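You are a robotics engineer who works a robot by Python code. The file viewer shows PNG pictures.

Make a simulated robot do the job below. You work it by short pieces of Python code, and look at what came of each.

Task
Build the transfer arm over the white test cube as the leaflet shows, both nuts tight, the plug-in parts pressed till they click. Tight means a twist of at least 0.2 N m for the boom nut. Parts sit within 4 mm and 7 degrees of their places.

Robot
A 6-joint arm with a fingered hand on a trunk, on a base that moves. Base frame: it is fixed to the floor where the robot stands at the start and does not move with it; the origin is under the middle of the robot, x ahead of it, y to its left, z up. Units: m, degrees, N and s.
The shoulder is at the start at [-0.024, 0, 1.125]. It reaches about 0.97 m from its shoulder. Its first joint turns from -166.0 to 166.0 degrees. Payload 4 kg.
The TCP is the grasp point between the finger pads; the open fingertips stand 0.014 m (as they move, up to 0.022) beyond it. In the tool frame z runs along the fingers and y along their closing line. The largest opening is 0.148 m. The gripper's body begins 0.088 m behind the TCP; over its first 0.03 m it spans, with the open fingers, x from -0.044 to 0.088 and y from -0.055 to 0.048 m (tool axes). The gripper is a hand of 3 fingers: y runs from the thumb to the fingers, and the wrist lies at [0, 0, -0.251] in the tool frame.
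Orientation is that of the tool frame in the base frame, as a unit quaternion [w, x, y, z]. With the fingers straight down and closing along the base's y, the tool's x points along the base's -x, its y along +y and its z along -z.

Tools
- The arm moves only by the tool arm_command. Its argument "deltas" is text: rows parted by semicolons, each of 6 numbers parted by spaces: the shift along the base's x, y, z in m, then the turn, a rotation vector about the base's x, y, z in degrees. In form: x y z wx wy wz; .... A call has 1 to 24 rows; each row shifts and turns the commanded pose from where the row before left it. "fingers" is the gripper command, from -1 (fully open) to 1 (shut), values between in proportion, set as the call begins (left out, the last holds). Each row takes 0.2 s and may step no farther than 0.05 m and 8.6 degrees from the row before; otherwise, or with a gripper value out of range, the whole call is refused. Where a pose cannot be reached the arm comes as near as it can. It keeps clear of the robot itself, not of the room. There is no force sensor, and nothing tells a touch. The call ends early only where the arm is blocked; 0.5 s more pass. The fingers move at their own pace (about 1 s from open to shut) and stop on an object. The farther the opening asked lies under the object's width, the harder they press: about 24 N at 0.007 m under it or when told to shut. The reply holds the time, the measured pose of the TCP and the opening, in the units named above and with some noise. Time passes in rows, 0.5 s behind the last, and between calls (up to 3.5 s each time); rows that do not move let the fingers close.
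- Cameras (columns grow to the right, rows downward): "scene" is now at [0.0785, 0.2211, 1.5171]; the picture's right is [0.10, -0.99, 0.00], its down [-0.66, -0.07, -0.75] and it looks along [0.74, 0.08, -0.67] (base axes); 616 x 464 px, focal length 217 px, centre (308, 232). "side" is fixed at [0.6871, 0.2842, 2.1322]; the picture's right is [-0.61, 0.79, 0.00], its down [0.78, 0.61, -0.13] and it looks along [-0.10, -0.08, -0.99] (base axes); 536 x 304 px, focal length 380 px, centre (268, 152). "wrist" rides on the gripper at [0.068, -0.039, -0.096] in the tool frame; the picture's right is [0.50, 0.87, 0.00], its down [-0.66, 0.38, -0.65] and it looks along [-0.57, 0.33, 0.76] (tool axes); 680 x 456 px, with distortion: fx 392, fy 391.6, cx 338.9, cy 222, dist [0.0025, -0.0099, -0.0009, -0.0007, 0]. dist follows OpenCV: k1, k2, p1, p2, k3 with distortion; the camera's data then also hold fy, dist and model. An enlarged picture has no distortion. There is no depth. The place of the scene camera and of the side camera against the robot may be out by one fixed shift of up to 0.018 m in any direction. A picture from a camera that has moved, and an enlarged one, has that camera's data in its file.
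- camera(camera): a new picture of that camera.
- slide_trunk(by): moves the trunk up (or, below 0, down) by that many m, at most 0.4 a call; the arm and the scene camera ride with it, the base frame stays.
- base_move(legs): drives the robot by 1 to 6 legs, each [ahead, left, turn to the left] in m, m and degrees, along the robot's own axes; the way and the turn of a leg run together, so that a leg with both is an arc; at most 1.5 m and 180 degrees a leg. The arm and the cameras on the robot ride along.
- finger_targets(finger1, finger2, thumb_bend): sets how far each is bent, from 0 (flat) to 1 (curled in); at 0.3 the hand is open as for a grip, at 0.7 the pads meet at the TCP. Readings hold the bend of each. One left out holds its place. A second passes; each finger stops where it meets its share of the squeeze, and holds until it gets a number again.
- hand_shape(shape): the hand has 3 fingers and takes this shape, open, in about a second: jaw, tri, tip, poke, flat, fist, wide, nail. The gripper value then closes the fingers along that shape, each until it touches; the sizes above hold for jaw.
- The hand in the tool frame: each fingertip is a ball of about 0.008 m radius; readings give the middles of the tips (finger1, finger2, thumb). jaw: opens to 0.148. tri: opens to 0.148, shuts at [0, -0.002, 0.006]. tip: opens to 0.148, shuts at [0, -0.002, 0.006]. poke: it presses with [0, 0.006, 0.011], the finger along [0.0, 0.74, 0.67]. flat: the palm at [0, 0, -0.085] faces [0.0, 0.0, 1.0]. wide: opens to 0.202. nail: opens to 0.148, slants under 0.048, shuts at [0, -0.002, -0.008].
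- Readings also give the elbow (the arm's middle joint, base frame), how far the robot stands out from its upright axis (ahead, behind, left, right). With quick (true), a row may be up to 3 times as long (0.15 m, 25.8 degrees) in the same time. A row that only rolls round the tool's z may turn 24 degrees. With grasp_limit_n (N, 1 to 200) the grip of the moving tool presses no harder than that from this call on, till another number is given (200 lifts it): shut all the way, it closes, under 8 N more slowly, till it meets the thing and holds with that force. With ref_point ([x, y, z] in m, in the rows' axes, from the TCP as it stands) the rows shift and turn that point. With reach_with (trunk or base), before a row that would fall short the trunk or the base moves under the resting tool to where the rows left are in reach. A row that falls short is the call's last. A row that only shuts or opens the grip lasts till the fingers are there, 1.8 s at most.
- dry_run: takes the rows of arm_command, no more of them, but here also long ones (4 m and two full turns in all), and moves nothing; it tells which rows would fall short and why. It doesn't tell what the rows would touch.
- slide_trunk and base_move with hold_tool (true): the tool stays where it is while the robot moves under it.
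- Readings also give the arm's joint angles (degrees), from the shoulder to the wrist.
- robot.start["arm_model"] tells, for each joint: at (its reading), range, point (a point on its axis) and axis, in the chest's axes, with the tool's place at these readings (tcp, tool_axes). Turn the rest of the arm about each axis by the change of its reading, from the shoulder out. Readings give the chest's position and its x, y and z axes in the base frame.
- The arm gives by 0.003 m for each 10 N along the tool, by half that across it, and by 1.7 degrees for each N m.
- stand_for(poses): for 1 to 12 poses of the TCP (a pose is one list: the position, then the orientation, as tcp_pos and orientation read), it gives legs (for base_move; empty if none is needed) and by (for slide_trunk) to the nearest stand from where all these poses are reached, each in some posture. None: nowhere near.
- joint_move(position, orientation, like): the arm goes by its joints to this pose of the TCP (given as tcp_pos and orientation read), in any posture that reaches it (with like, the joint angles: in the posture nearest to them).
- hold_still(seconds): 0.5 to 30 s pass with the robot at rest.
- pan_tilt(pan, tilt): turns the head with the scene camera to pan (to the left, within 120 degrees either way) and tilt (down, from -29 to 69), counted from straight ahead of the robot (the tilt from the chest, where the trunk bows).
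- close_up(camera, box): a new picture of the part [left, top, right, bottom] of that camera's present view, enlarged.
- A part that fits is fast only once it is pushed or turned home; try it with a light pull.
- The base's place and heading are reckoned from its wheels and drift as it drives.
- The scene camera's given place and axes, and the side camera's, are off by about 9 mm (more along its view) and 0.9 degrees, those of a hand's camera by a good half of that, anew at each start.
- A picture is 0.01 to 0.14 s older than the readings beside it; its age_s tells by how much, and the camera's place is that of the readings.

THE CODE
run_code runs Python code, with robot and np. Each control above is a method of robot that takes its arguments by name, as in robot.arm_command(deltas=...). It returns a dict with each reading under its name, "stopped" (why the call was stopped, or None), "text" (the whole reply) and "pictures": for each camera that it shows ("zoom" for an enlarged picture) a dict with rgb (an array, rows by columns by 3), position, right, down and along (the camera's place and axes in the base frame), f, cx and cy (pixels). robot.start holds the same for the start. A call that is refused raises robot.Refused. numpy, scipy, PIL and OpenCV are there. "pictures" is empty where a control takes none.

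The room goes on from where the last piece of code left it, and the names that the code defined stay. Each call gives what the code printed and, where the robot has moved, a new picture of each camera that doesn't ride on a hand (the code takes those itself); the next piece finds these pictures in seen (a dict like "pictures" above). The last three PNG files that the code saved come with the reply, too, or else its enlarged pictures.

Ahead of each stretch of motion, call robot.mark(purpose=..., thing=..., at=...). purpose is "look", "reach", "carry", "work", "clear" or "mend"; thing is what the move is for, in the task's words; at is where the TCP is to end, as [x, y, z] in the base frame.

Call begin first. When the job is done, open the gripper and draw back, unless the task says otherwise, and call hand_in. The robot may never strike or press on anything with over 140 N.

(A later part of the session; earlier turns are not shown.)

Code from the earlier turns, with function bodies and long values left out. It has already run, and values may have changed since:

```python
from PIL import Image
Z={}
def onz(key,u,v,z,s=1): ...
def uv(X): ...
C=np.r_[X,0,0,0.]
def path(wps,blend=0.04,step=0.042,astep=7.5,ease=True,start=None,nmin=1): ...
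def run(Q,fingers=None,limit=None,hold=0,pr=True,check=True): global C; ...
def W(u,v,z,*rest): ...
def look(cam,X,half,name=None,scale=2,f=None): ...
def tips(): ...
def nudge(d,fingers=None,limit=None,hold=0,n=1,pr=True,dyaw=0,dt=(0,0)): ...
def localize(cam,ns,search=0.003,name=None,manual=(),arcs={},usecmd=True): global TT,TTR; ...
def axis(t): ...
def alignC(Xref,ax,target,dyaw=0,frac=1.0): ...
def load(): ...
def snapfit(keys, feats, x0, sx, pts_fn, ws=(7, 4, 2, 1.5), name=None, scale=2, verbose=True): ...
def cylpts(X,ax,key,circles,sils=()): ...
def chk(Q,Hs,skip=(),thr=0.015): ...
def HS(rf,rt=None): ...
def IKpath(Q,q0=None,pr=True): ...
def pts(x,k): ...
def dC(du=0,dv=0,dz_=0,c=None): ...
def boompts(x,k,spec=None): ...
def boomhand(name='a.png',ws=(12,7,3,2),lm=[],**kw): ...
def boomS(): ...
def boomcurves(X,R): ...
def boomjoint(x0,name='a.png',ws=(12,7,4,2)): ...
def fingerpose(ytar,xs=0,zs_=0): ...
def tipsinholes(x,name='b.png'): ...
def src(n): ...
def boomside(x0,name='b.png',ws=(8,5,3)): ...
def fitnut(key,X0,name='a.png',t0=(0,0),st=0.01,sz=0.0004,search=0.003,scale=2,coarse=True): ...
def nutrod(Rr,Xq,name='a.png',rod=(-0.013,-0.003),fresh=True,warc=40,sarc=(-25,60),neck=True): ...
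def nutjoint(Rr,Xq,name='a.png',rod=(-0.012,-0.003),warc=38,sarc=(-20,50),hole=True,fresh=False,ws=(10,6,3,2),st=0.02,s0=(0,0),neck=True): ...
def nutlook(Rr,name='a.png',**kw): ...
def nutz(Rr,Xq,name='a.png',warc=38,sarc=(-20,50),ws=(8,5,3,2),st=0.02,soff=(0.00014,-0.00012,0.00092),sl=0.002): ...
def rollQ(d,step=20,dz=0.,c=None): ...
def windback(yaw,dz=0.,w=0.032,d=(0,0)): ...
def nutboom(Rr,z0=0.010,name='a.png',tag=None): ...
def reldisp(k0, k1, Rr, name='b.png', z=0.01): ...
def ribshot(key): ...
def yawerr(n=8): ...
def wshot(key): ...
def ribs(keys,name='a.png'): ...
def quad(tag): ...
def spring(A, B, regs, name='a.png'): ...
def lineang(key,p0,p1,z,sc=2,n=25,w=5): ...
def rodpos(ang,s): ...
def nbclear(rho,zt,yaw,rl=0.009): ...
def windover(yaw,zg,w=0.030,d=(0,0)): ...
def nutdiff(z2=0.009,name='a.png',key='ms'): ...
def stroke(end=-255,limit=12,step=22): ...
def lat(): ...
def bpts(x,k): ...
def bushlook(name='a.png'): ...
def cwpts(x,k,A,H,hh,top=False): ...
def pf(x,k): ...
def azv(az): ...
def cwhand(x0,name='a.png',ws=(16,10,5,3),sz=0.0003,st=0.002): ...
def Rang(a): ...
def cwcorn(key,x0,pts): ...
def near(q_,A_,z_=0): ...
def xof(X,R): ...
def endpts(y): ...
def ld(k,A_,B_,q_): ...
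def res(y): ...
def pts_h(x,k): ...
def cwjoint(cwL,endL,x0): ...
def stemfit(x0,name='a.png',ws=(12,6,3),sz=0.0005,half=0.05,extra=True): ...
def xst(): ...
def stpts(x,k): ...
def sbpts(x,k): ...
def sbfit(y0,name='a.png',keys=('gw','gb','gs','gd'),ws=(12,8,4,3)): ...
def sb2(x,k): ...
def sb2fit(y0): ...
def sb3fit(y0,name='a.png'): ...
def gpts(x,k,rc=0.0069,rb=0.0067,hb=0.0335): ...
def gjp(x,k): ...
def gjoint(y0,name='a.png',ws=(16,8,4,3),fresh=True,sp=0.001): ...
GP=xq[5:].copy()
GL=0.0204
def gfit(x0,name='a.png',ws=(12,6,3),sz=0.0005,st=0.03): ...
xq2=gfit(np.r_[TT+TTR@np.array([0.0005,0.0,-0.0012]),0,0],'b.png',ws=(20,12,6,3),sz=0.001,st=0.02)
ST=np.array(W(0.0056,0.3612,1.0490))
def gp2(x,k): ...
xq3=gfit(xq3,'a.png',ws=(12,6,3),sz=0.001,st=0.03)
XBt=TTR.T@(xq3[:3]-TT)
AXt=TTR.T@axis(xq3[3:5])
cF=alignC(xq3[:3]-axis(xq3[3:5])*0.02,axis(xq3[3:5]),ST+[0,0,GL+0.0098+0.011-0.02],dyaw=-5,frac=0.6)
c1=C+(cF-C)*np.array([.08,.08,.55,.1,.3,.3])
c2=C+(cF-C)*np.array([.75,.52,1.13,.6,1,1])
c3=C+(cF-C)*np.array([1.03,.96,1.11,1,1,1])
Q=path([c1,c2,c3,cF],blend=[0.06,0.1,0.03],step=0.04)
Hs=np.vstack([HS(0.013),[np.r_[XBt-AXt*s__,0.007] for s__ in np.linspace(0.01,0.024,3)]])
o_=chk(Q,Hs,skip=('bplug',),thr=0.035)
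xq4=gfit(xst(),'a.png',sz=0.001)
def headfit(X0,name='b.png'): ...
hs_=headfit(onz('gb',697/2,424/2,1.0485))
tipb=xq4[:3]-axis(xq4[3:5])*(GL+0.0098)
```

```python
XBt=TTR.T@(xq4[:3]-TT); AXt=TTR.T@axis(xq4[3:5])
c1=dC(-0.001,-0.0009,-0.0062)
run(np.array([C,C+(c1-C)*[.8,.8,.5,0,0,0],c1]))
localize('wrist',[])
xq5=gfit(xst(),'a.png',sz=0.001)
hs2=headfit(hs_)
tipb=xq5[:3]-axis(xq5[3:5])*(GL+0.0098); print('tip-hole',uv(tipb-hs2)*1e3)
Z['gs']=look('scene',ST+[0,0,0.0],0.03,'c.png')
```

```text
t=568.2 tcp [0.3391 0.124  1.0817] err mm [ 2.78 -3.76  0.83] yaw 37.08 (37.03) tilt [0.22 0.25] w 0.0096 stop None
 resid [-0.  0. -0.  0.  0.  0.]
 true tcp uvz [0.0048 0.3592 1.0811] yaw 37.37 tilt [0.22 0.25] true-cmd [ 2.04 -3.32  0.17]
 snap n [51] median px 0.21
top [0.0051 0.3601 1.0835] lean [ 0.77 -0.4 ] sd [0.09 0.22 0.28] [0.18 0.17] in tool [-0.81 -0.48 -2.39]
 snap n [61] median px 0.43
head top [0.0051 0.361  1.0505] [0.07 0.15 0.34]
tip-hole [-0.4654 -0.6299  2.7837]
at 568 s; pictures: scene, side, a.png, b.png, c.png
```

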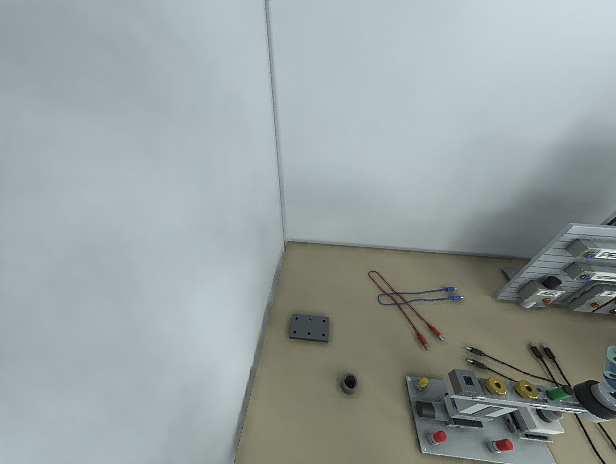

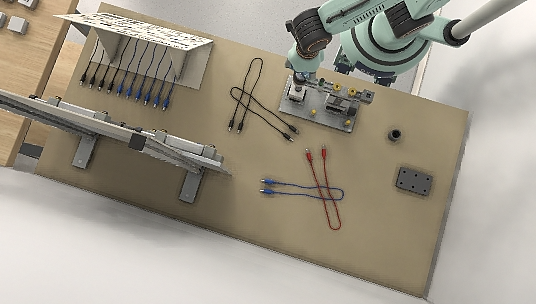

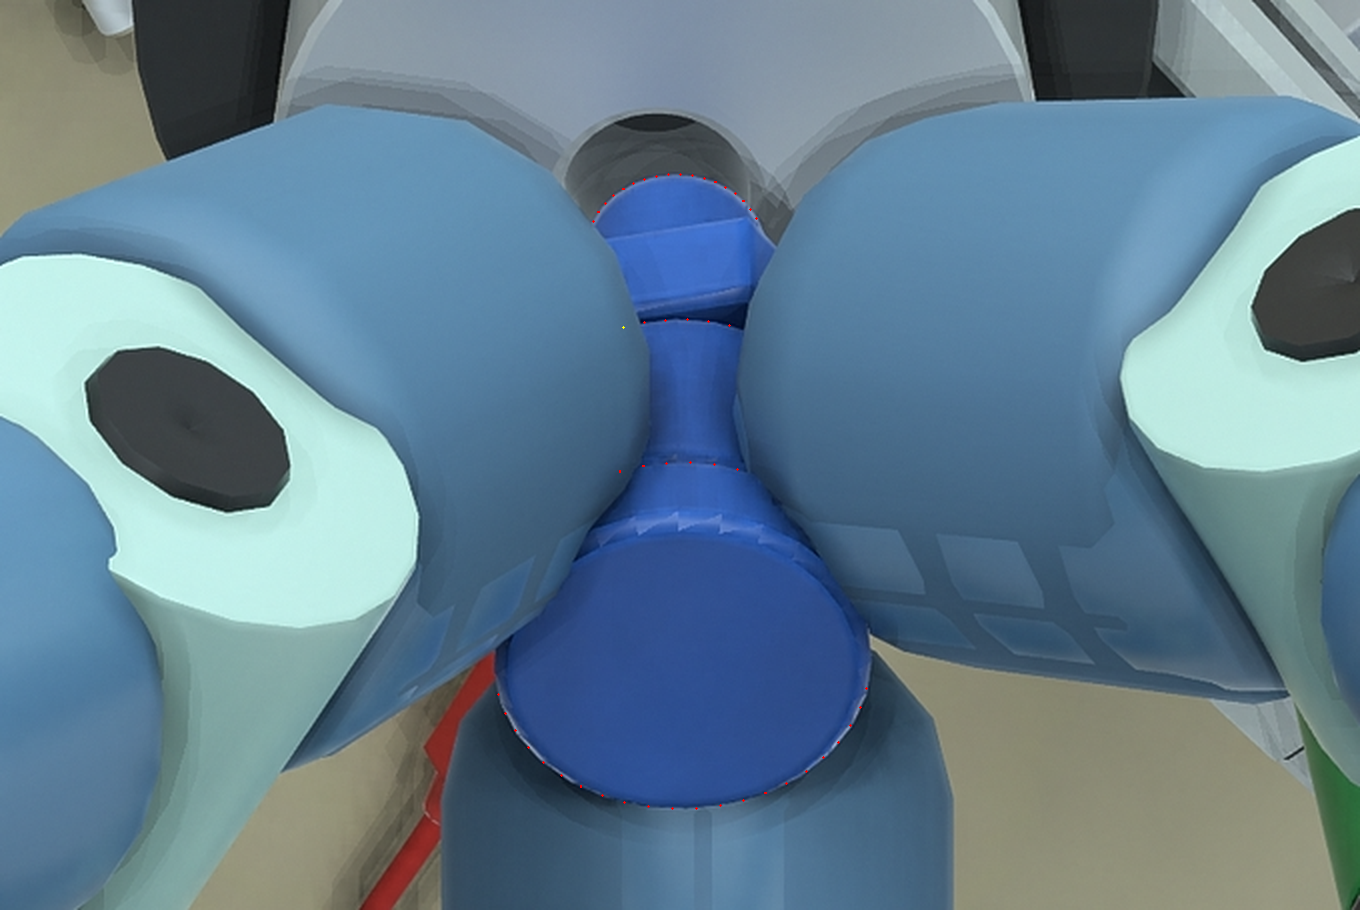

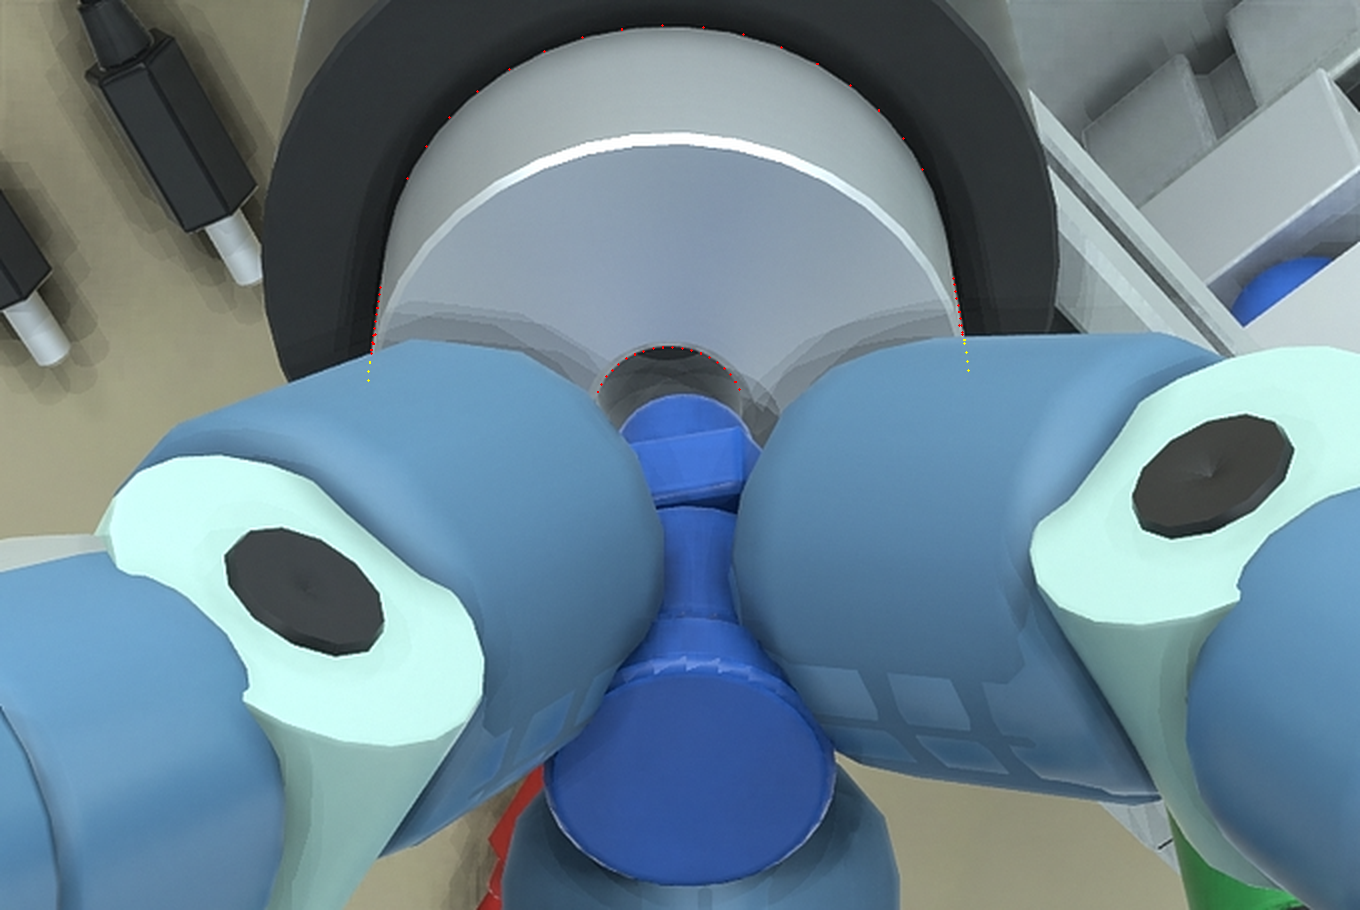

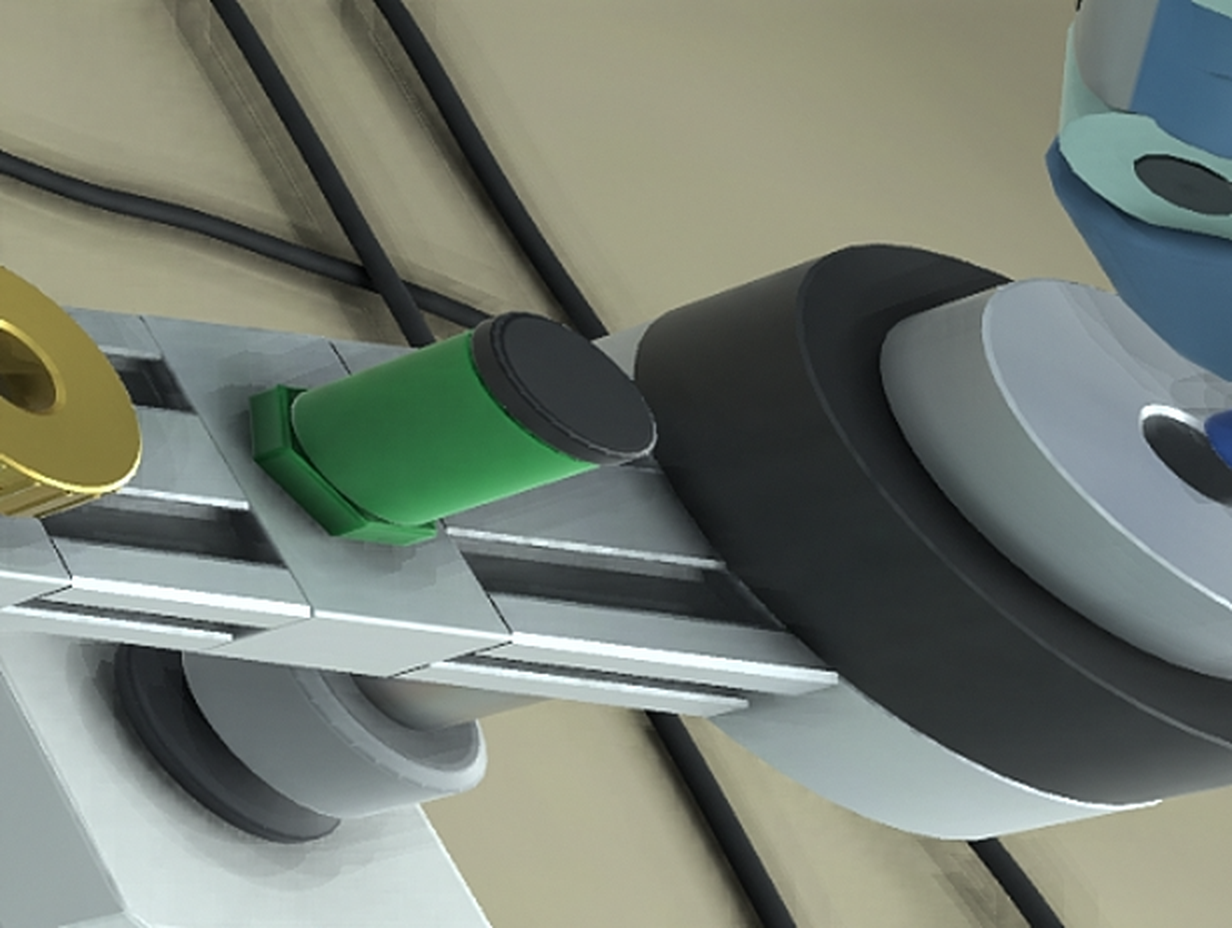

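```python
def bjp(x,k):
    off=x[8:11] if k=='gs' else 0
    X=x[:3]+off; Hc=x[5:8]+off; ax=axis(x[3:5]); up=np.array([0,0,1.])
    if k=='gw': return gp2(x[:5],k)+cylpts(Hc,up,k,[(-0.0005,0.0042,-70,70)])
    if k=='gb': return cylpts(Hc,up,k,[(-0.0005,0.0042,-70,70),(-0.0137,0.0169,-62,62)],[(-0.005,-0.009,0.0169)])
    if k=='gs': return cylpts(X,ax,k,[(-(GL+0.0086),0.00383,-95,-20)])+cylpts(Hc,up,k,[(-0.0005,0.0042,-100,40),(-0.0137,0.0169,-80,40),(-0.0003,0.0169,-150,-95)])
Z['gs']['_m']=np.zeros(Z['gs']['rgb'].shape[:2],np.uint8)
for dz_ in (0,0.003):
    y0=np.r_[xq5,hs2-[0,0,dz_],0,0,dz_]
    yb,sd=snapfit(['gw','gb','gs'],None,y0,np.r_[.003,.003,.003,.03,.03,.003,.003,.003,[.003]*3],bjp,ws=(24,16,8,4,3),name='a.png',scale=2)
    print('top',uv(yb[:3]),np.degrees(yb[3:5]),'hole',uv(yb[5:8]),'tip-hole',uv(yb[:3]-axis(yb[3:5])*(GL+0.0098)-yb[5:8])*1e3,np.round(uv(yb[8:])*1e3,2))
im=Image.open('a.png'); w_=im.width//3; im.crop((2*w_+832,230,2*w_+1232,700)).resize((1000,1175),Image.LANCZOS).save('a.png')
```

```text
snap n [71, 57, 51] median px 0.26
top [0.0053 0.3599 1.0839] [ 0.9043 -0.494 ] hole [0.0049 0.3612 1.0498] tip-hole [-0.0417 -1.0266  3.8787] [ 0.06  0.24 -0.04]
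 snap n [71, 57, 51] median px 0.25
top [0.0053 0.3599 1.0838] [ 0.8805 -0.4927] hole [0.0049 0.3612 1.0498] tip-hole [-0.0439 -1.0196  3.8712] [-0.15  0.17  0.18]
at 568 s; pictures: a.png
```

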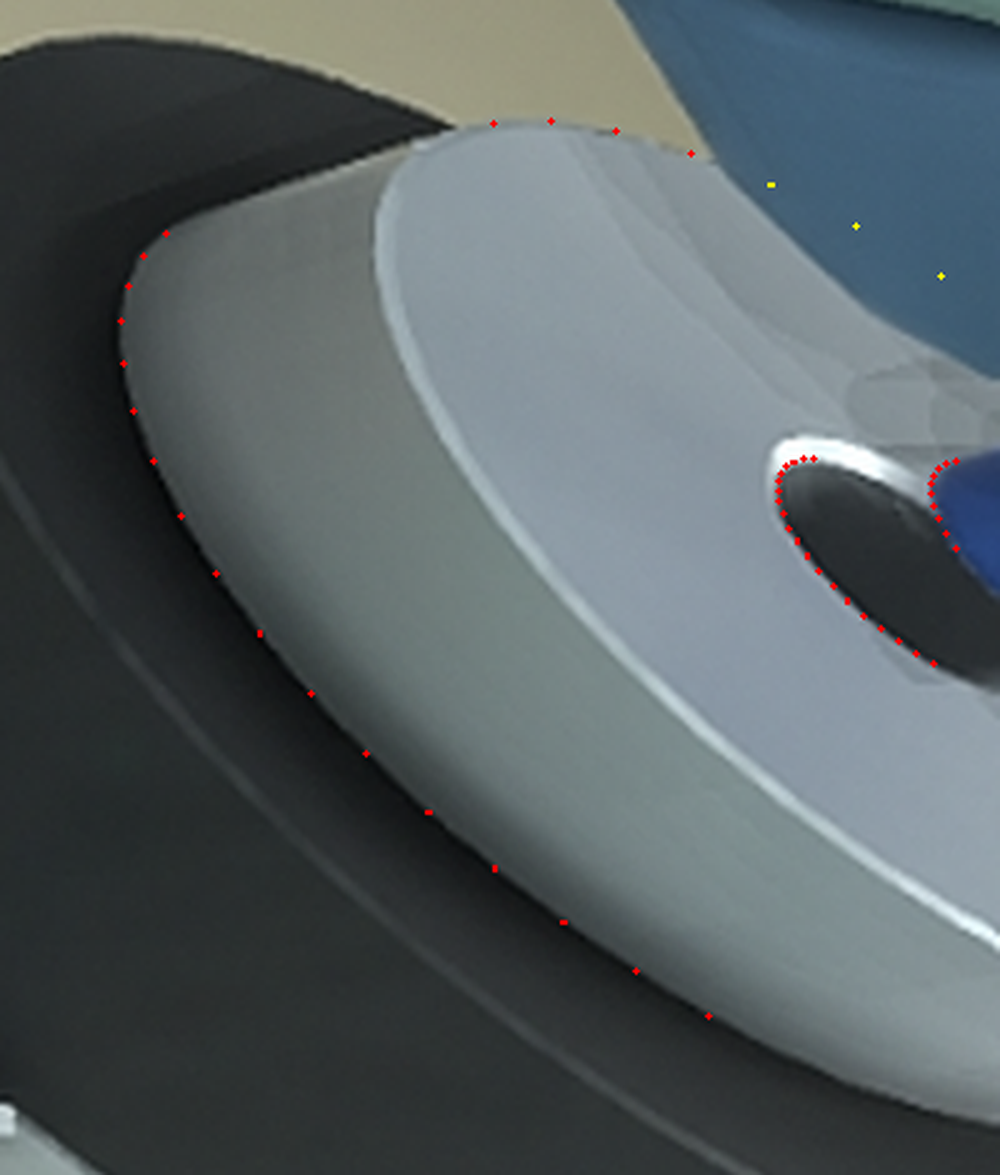

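```python
XBt=TTR.T@(yb[:3]-TT); AXt=TTR.T@axis(yb[3:5])
c1=dC(0.0,0.0009,-0.0018)
run(np.array([C,c1]+[c1-[0,0,d_,0,0,0] for d_ in (0.002,0.0045,0.007,0.0092)])); load(); tips()
localize('wrist',[])
def gp2(x,k): return cylpts(x[:3],axis(x[3:5]),k,[(-0.0004,GP[0],100,260),(-0.0035,GP[0],-18,18),(-GP[2],GP[1],-18,18)])
def headfit(X0,name='b.png'):
    Z['gb']=look('wrist',X0+[0,0,0.002],0.028); Z['gb']['_m']=np.zeros(Z['gb']['rgb'].shape[:2],np.uint8); up=np.array([0,0,1.])
    x,sd=snapfit(['gb'],None,X0,[.003,.003,.002],lambda x,k: cylpts(x,up,k,[(-0.0137,0.0169,-62,62),(-0.0006,0.0169,-45,45)]),ws=(14,8,4,3),name=name)
    print('head top',uv(x),np.round(sd*1e3,2)); return x
xq6=gfit(xst(),'a.png',sz=0.001,st=0.005)
hs3=headfit(yb[5:8]); print('base-head',uv(xq6[:3]-axis(xq6[3:5])*GL-hs3)*1e3)
Z['g0']=look('scene',ST+[0,0,0.0],0.03,'c.png')
```

```text
t=569.5 tcp [0.3382 0.1241 1.0719] err mm [ 1.07 -3.98  1.95] yaw 37.17 (37.03) tilt [0.24 0.29] w 0.0096 stop None
z give mm 0.7 (~2 N)
tips r [ 9.7 11.7 11.5] z [4.2 4.9 5.1] centre [-1.15 -0.57] R-8 2.95 bend [0.69, 0.69, 0.67]
 resid [0. 0. 0. 0. 0. 0.]
 true tcp uvz [0.0051 0.3596 1.0712] yaw 37.45 tilt [0.24 0.29] true-cmd [ 1.68 -3.79  1.26]
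 snap n [33] median px 0.22
top [0.0054 0.3605 1.0737] lean [ 0.92 -0.45] sd [0.09 0.21 0.28] [0.26 0.27] in tool [-0.72 -0.52 -2.53]
 snap n [29] median px 0.98
head top [0.0068 0.3587 1.0559] [0.32 0.78 1.67]
base-head [-1.6876  1.9265 -2.6321]
at 570 s; pictures: scene, side, a.png, b.png, c.png
```

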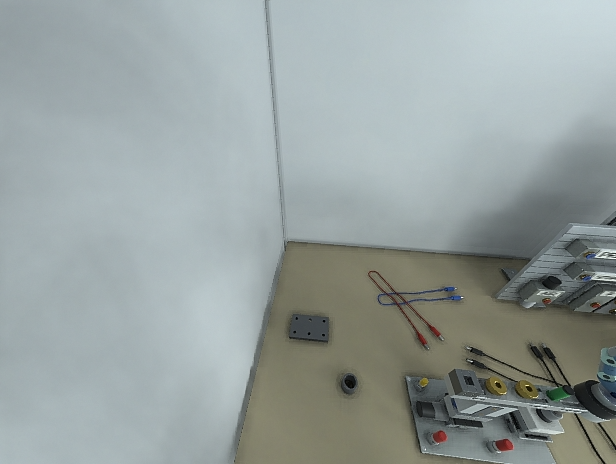

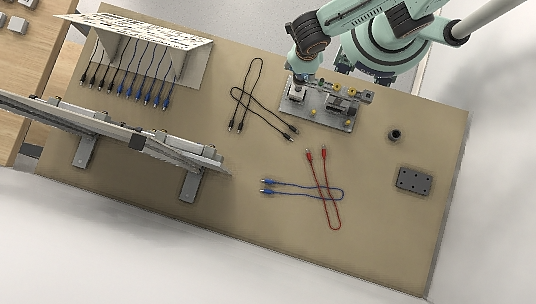

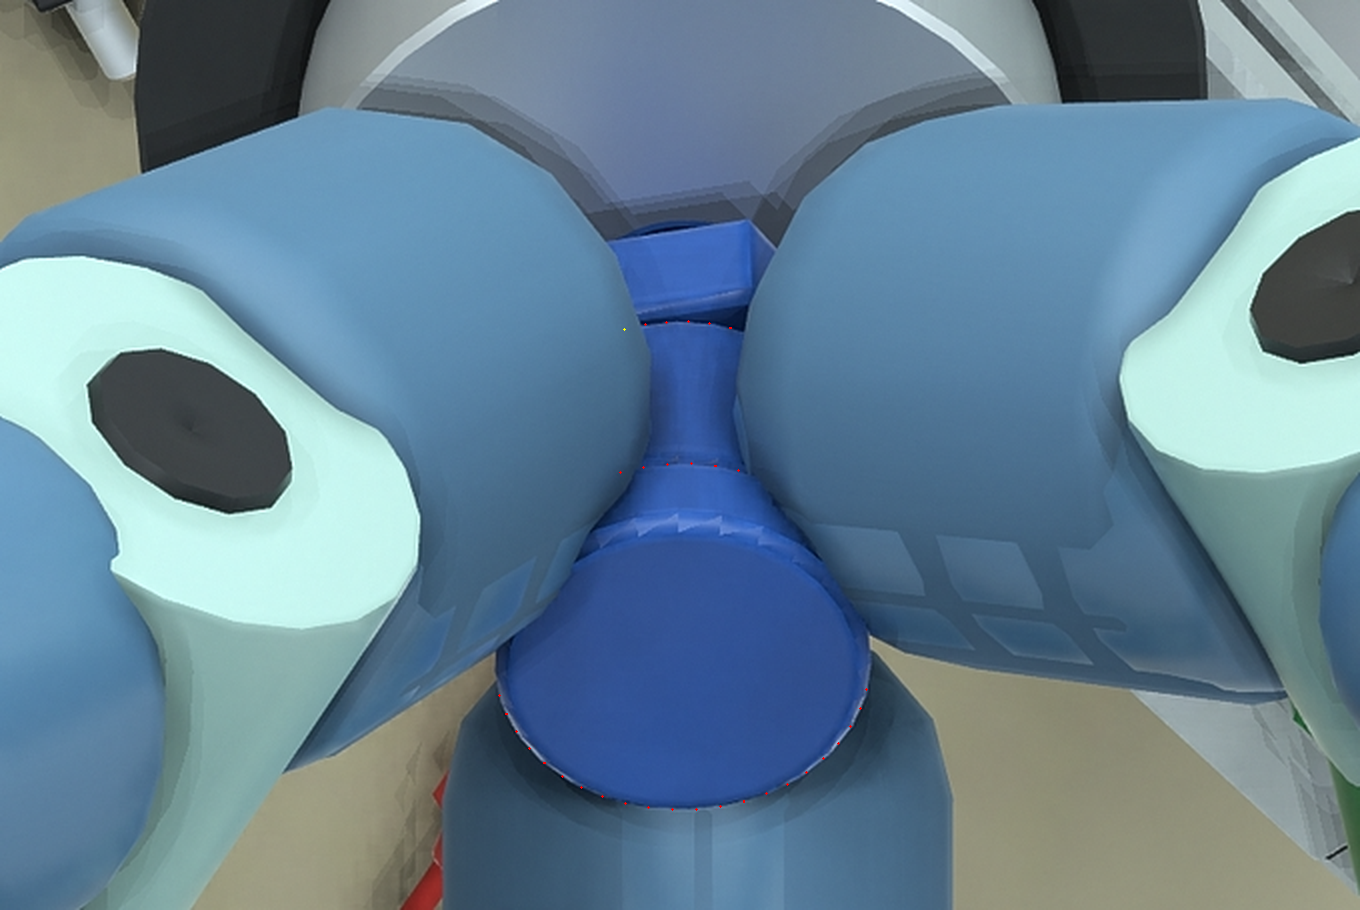

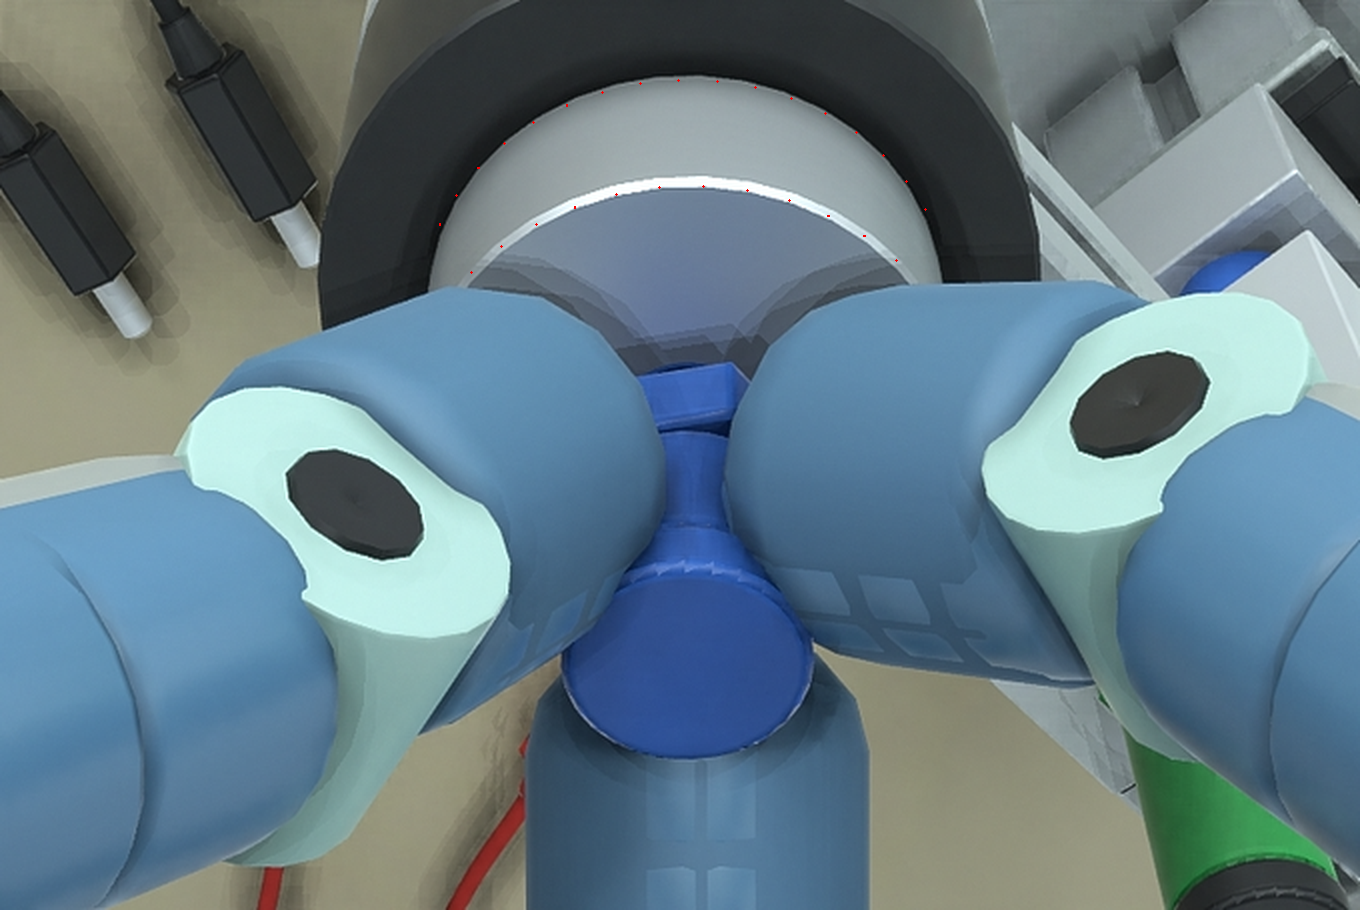

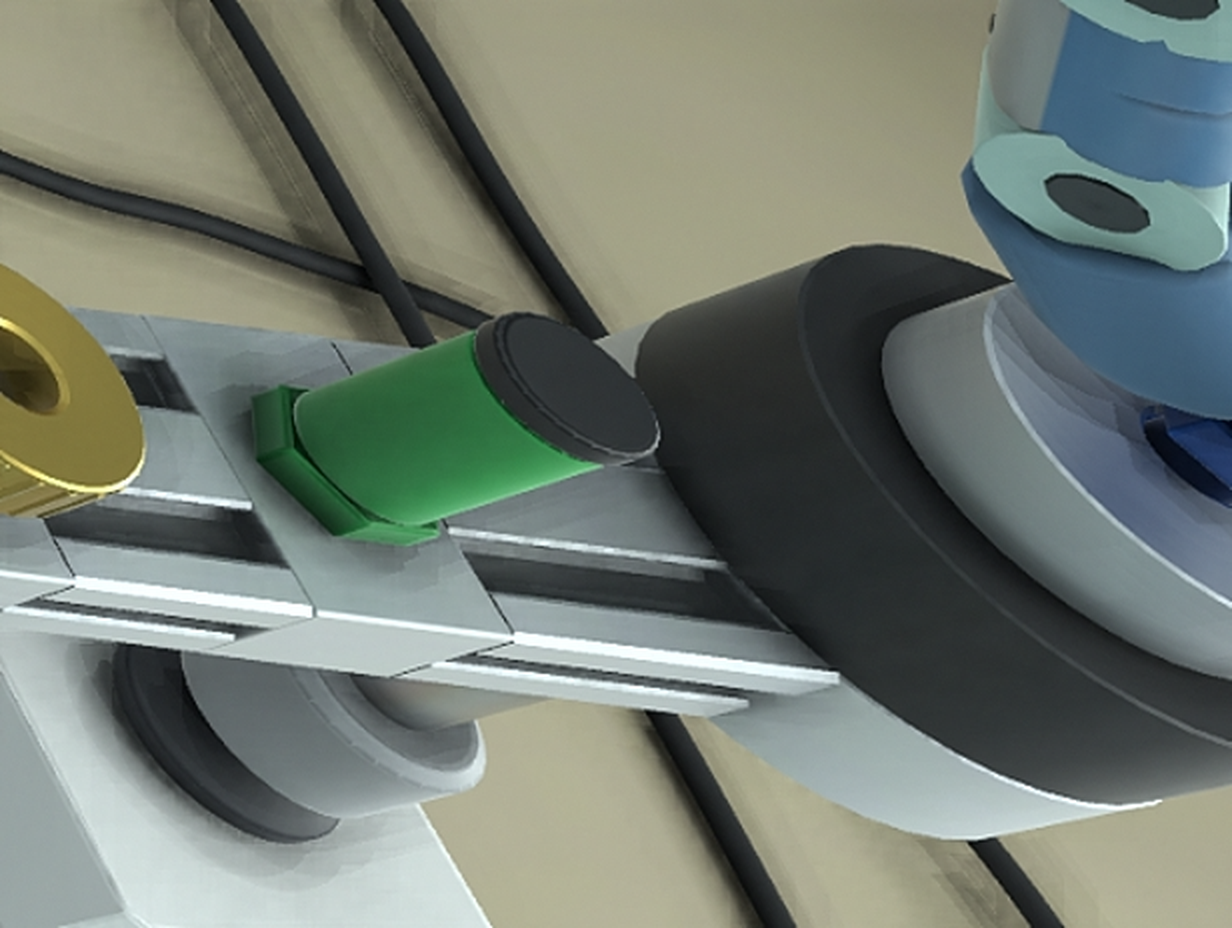

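```python
robot.mark(purpose='work',thing='blue plug',at=[float(v) for v in ST+[0,0,0.016]])
run(np.array([C]+[dC(du_,dv_,-d_) for d_,du_,dv_ in ((0.002,0,0.0007),(0.0045,0.0002,0.0012),(0.007,0.0007,0.0012),(0.0095,0.0012,0.0012),(0.012,0.0016,0.0012))])); load(); tips()
localize('wrist',[],usecmd=False)
xq7=gfit(xst(),'a.png',sz=0.002,st=0.005)
Z['w1']=look('wrist',ST+[0,0,0.002],0.028,'b.png')
Z['g1']=look('scene',ST+[0,0,0.0],0.03,'c.png')
```

```text
t=570.8 tcp [0.3423 0.1232 1.0635] err mm [ 3.46 -3.84  5.61] yaw 37.17 (37.03) tilt [0.04 0.06] w 0.0106 stop None
z give mm 4.3 (~14 N)
tips r [10.5 11.1 11.5] z [4.5 4.5 5.1] centre [-0.35 -0.47] R-8 3.03 bend [0.7, 0.69, 0.67]
 resid [ 0. -0.  0.  0.  0.  0.]
 true tcp uvz [0.0075 0.3622 1.0631] yaw 37.46 tilt [0.04 0.06] true-cmd [ 3.21 -4.04  5.2 ]
 snap n [32] median px 0.27
top [0.008  0.3631 1.0672] lean [ 0.56 -0.42] sd [0.12 0.25 0.32] [0.35 0.66] in tool [-0.76 -0.79 -4.06]
at 571 s; pictures: scene, side, a.png, b.png, c.png
```

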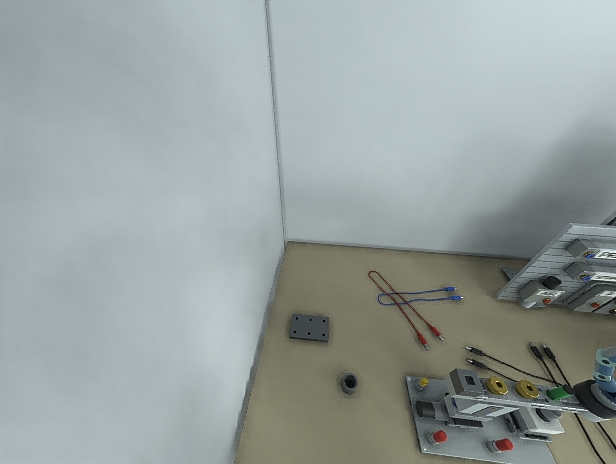

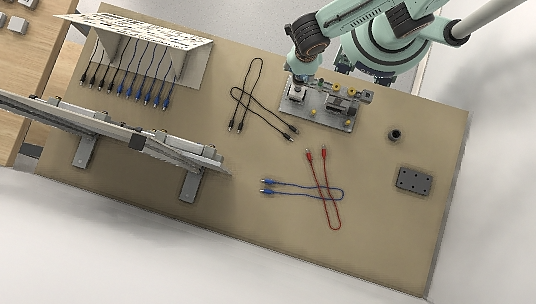

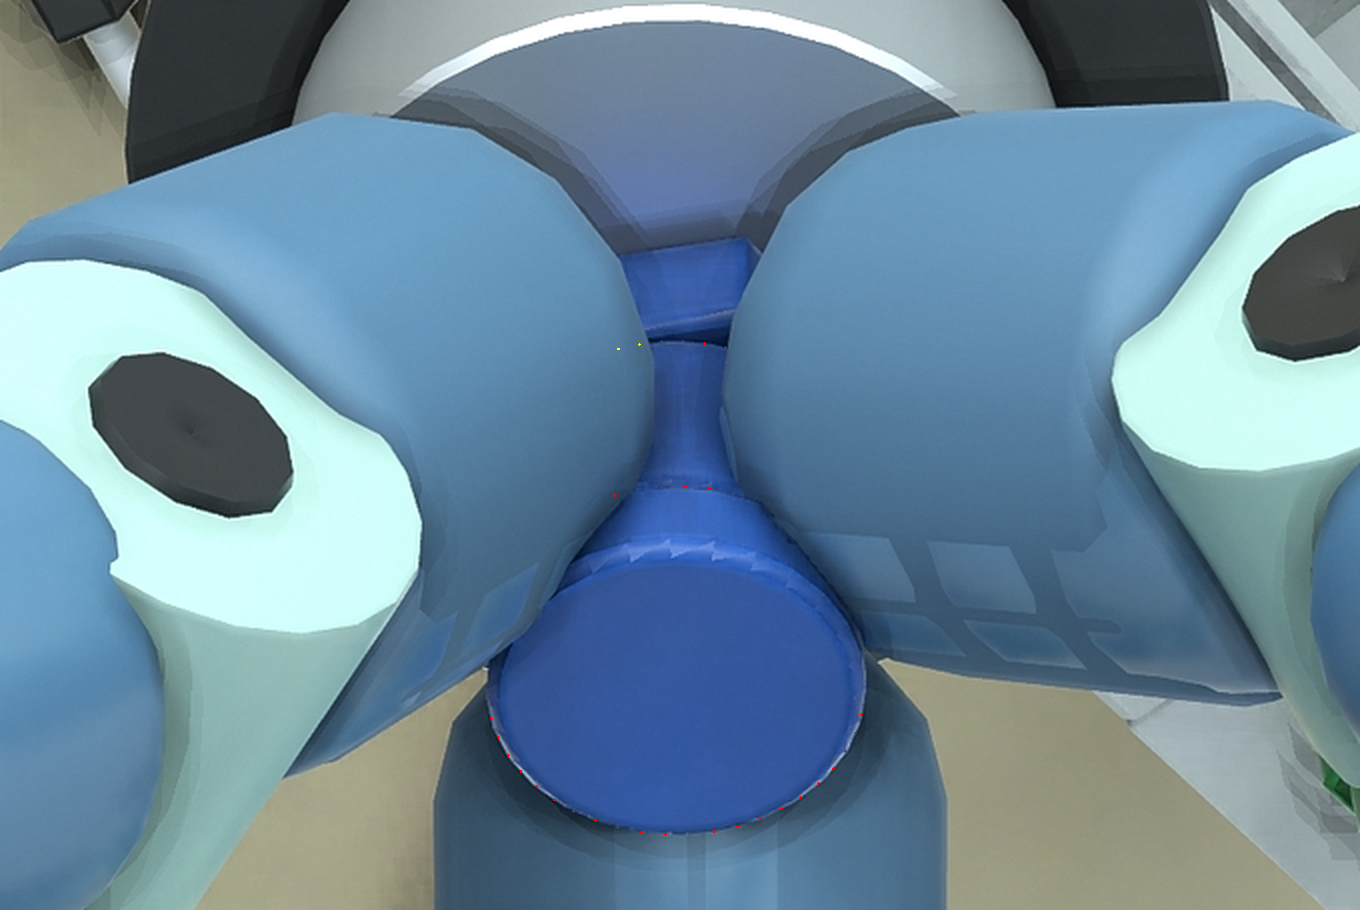

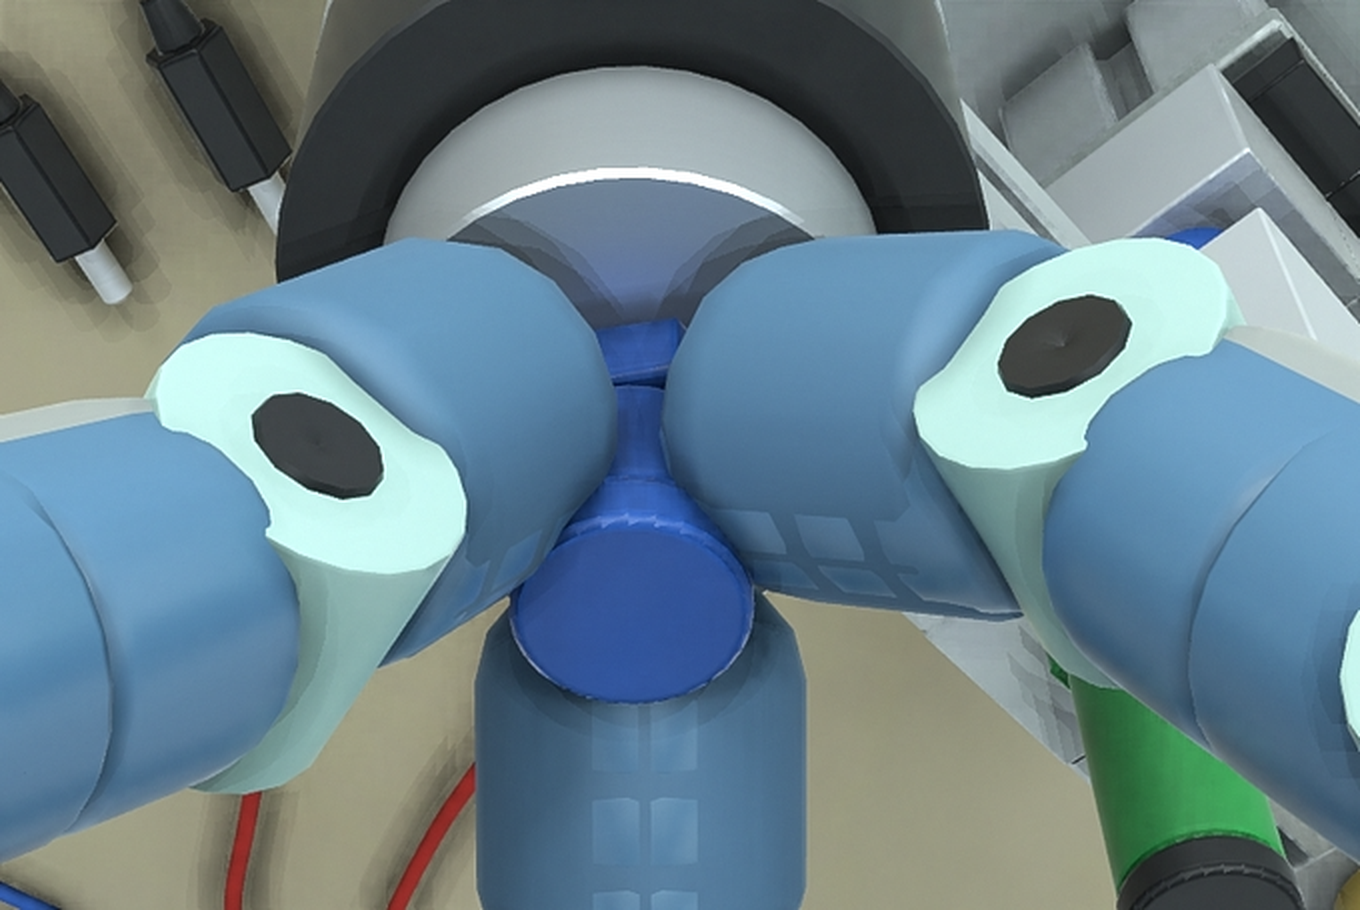

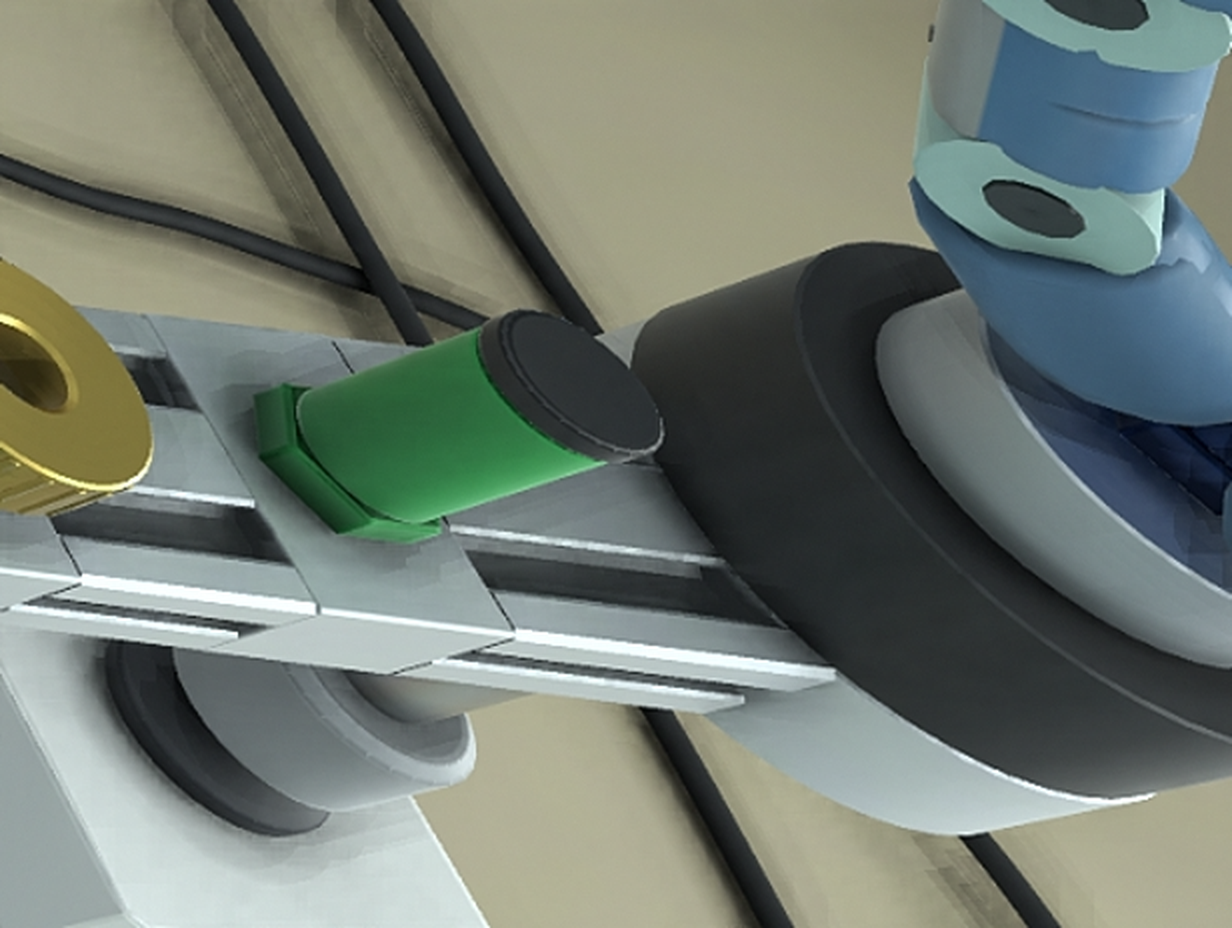

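```python
run(np.array([C]+[dC(du_,0,d_) for d_,du_ in ((0.003,-0.0006),(0.006,-0.0013),(0.009,-0.0017),(0.012,-0.0017))])); load(); tips()
localize('wrist',[],usecmd=False)
xq8=gfit(xst(),'a.png',sz=0.002,st=0.005)
Z['w2']=look('wrist',ST+[0,0,0.002],0.028,'b.png')
Z['g2']=look('scene',ST+[0,0,0.0],0.03,'c.png')
```

```text
t=572.0 tcp [0.342  0.1238 1.0706] err mm [ 3.73 -4.8   0.65] yaw 37.11 (37.03) tilt [0.2  0.36] w 0.0105 stop None
z give mm -0.4 (~-1 N)
tips r [ 9.8 11.8 11.5] z [4.7 4.5 5.1] centre [-1.13 -0.49] R-8 3.03 bend [0.69, 0.68, 0.67]
 resid [0. 0. 0. 0. 0. 0.]
 true tcp uvz [0.0062 0.362  1.0703] yaw 37.39 tilt [0.2  0.36] true-cmd [ 3.19 -4.46  0.42]
 snap n [33] median px 0.29
top [0.0064 0.3633 1.0731] lean [0.85 0.99] sd [0.1  0.23 0.31] [0.31 0.71] in tool [-1.2  -0.55 -2.74]
at 572 s; pictures: scene, side, a.png, b.png, c.png
```

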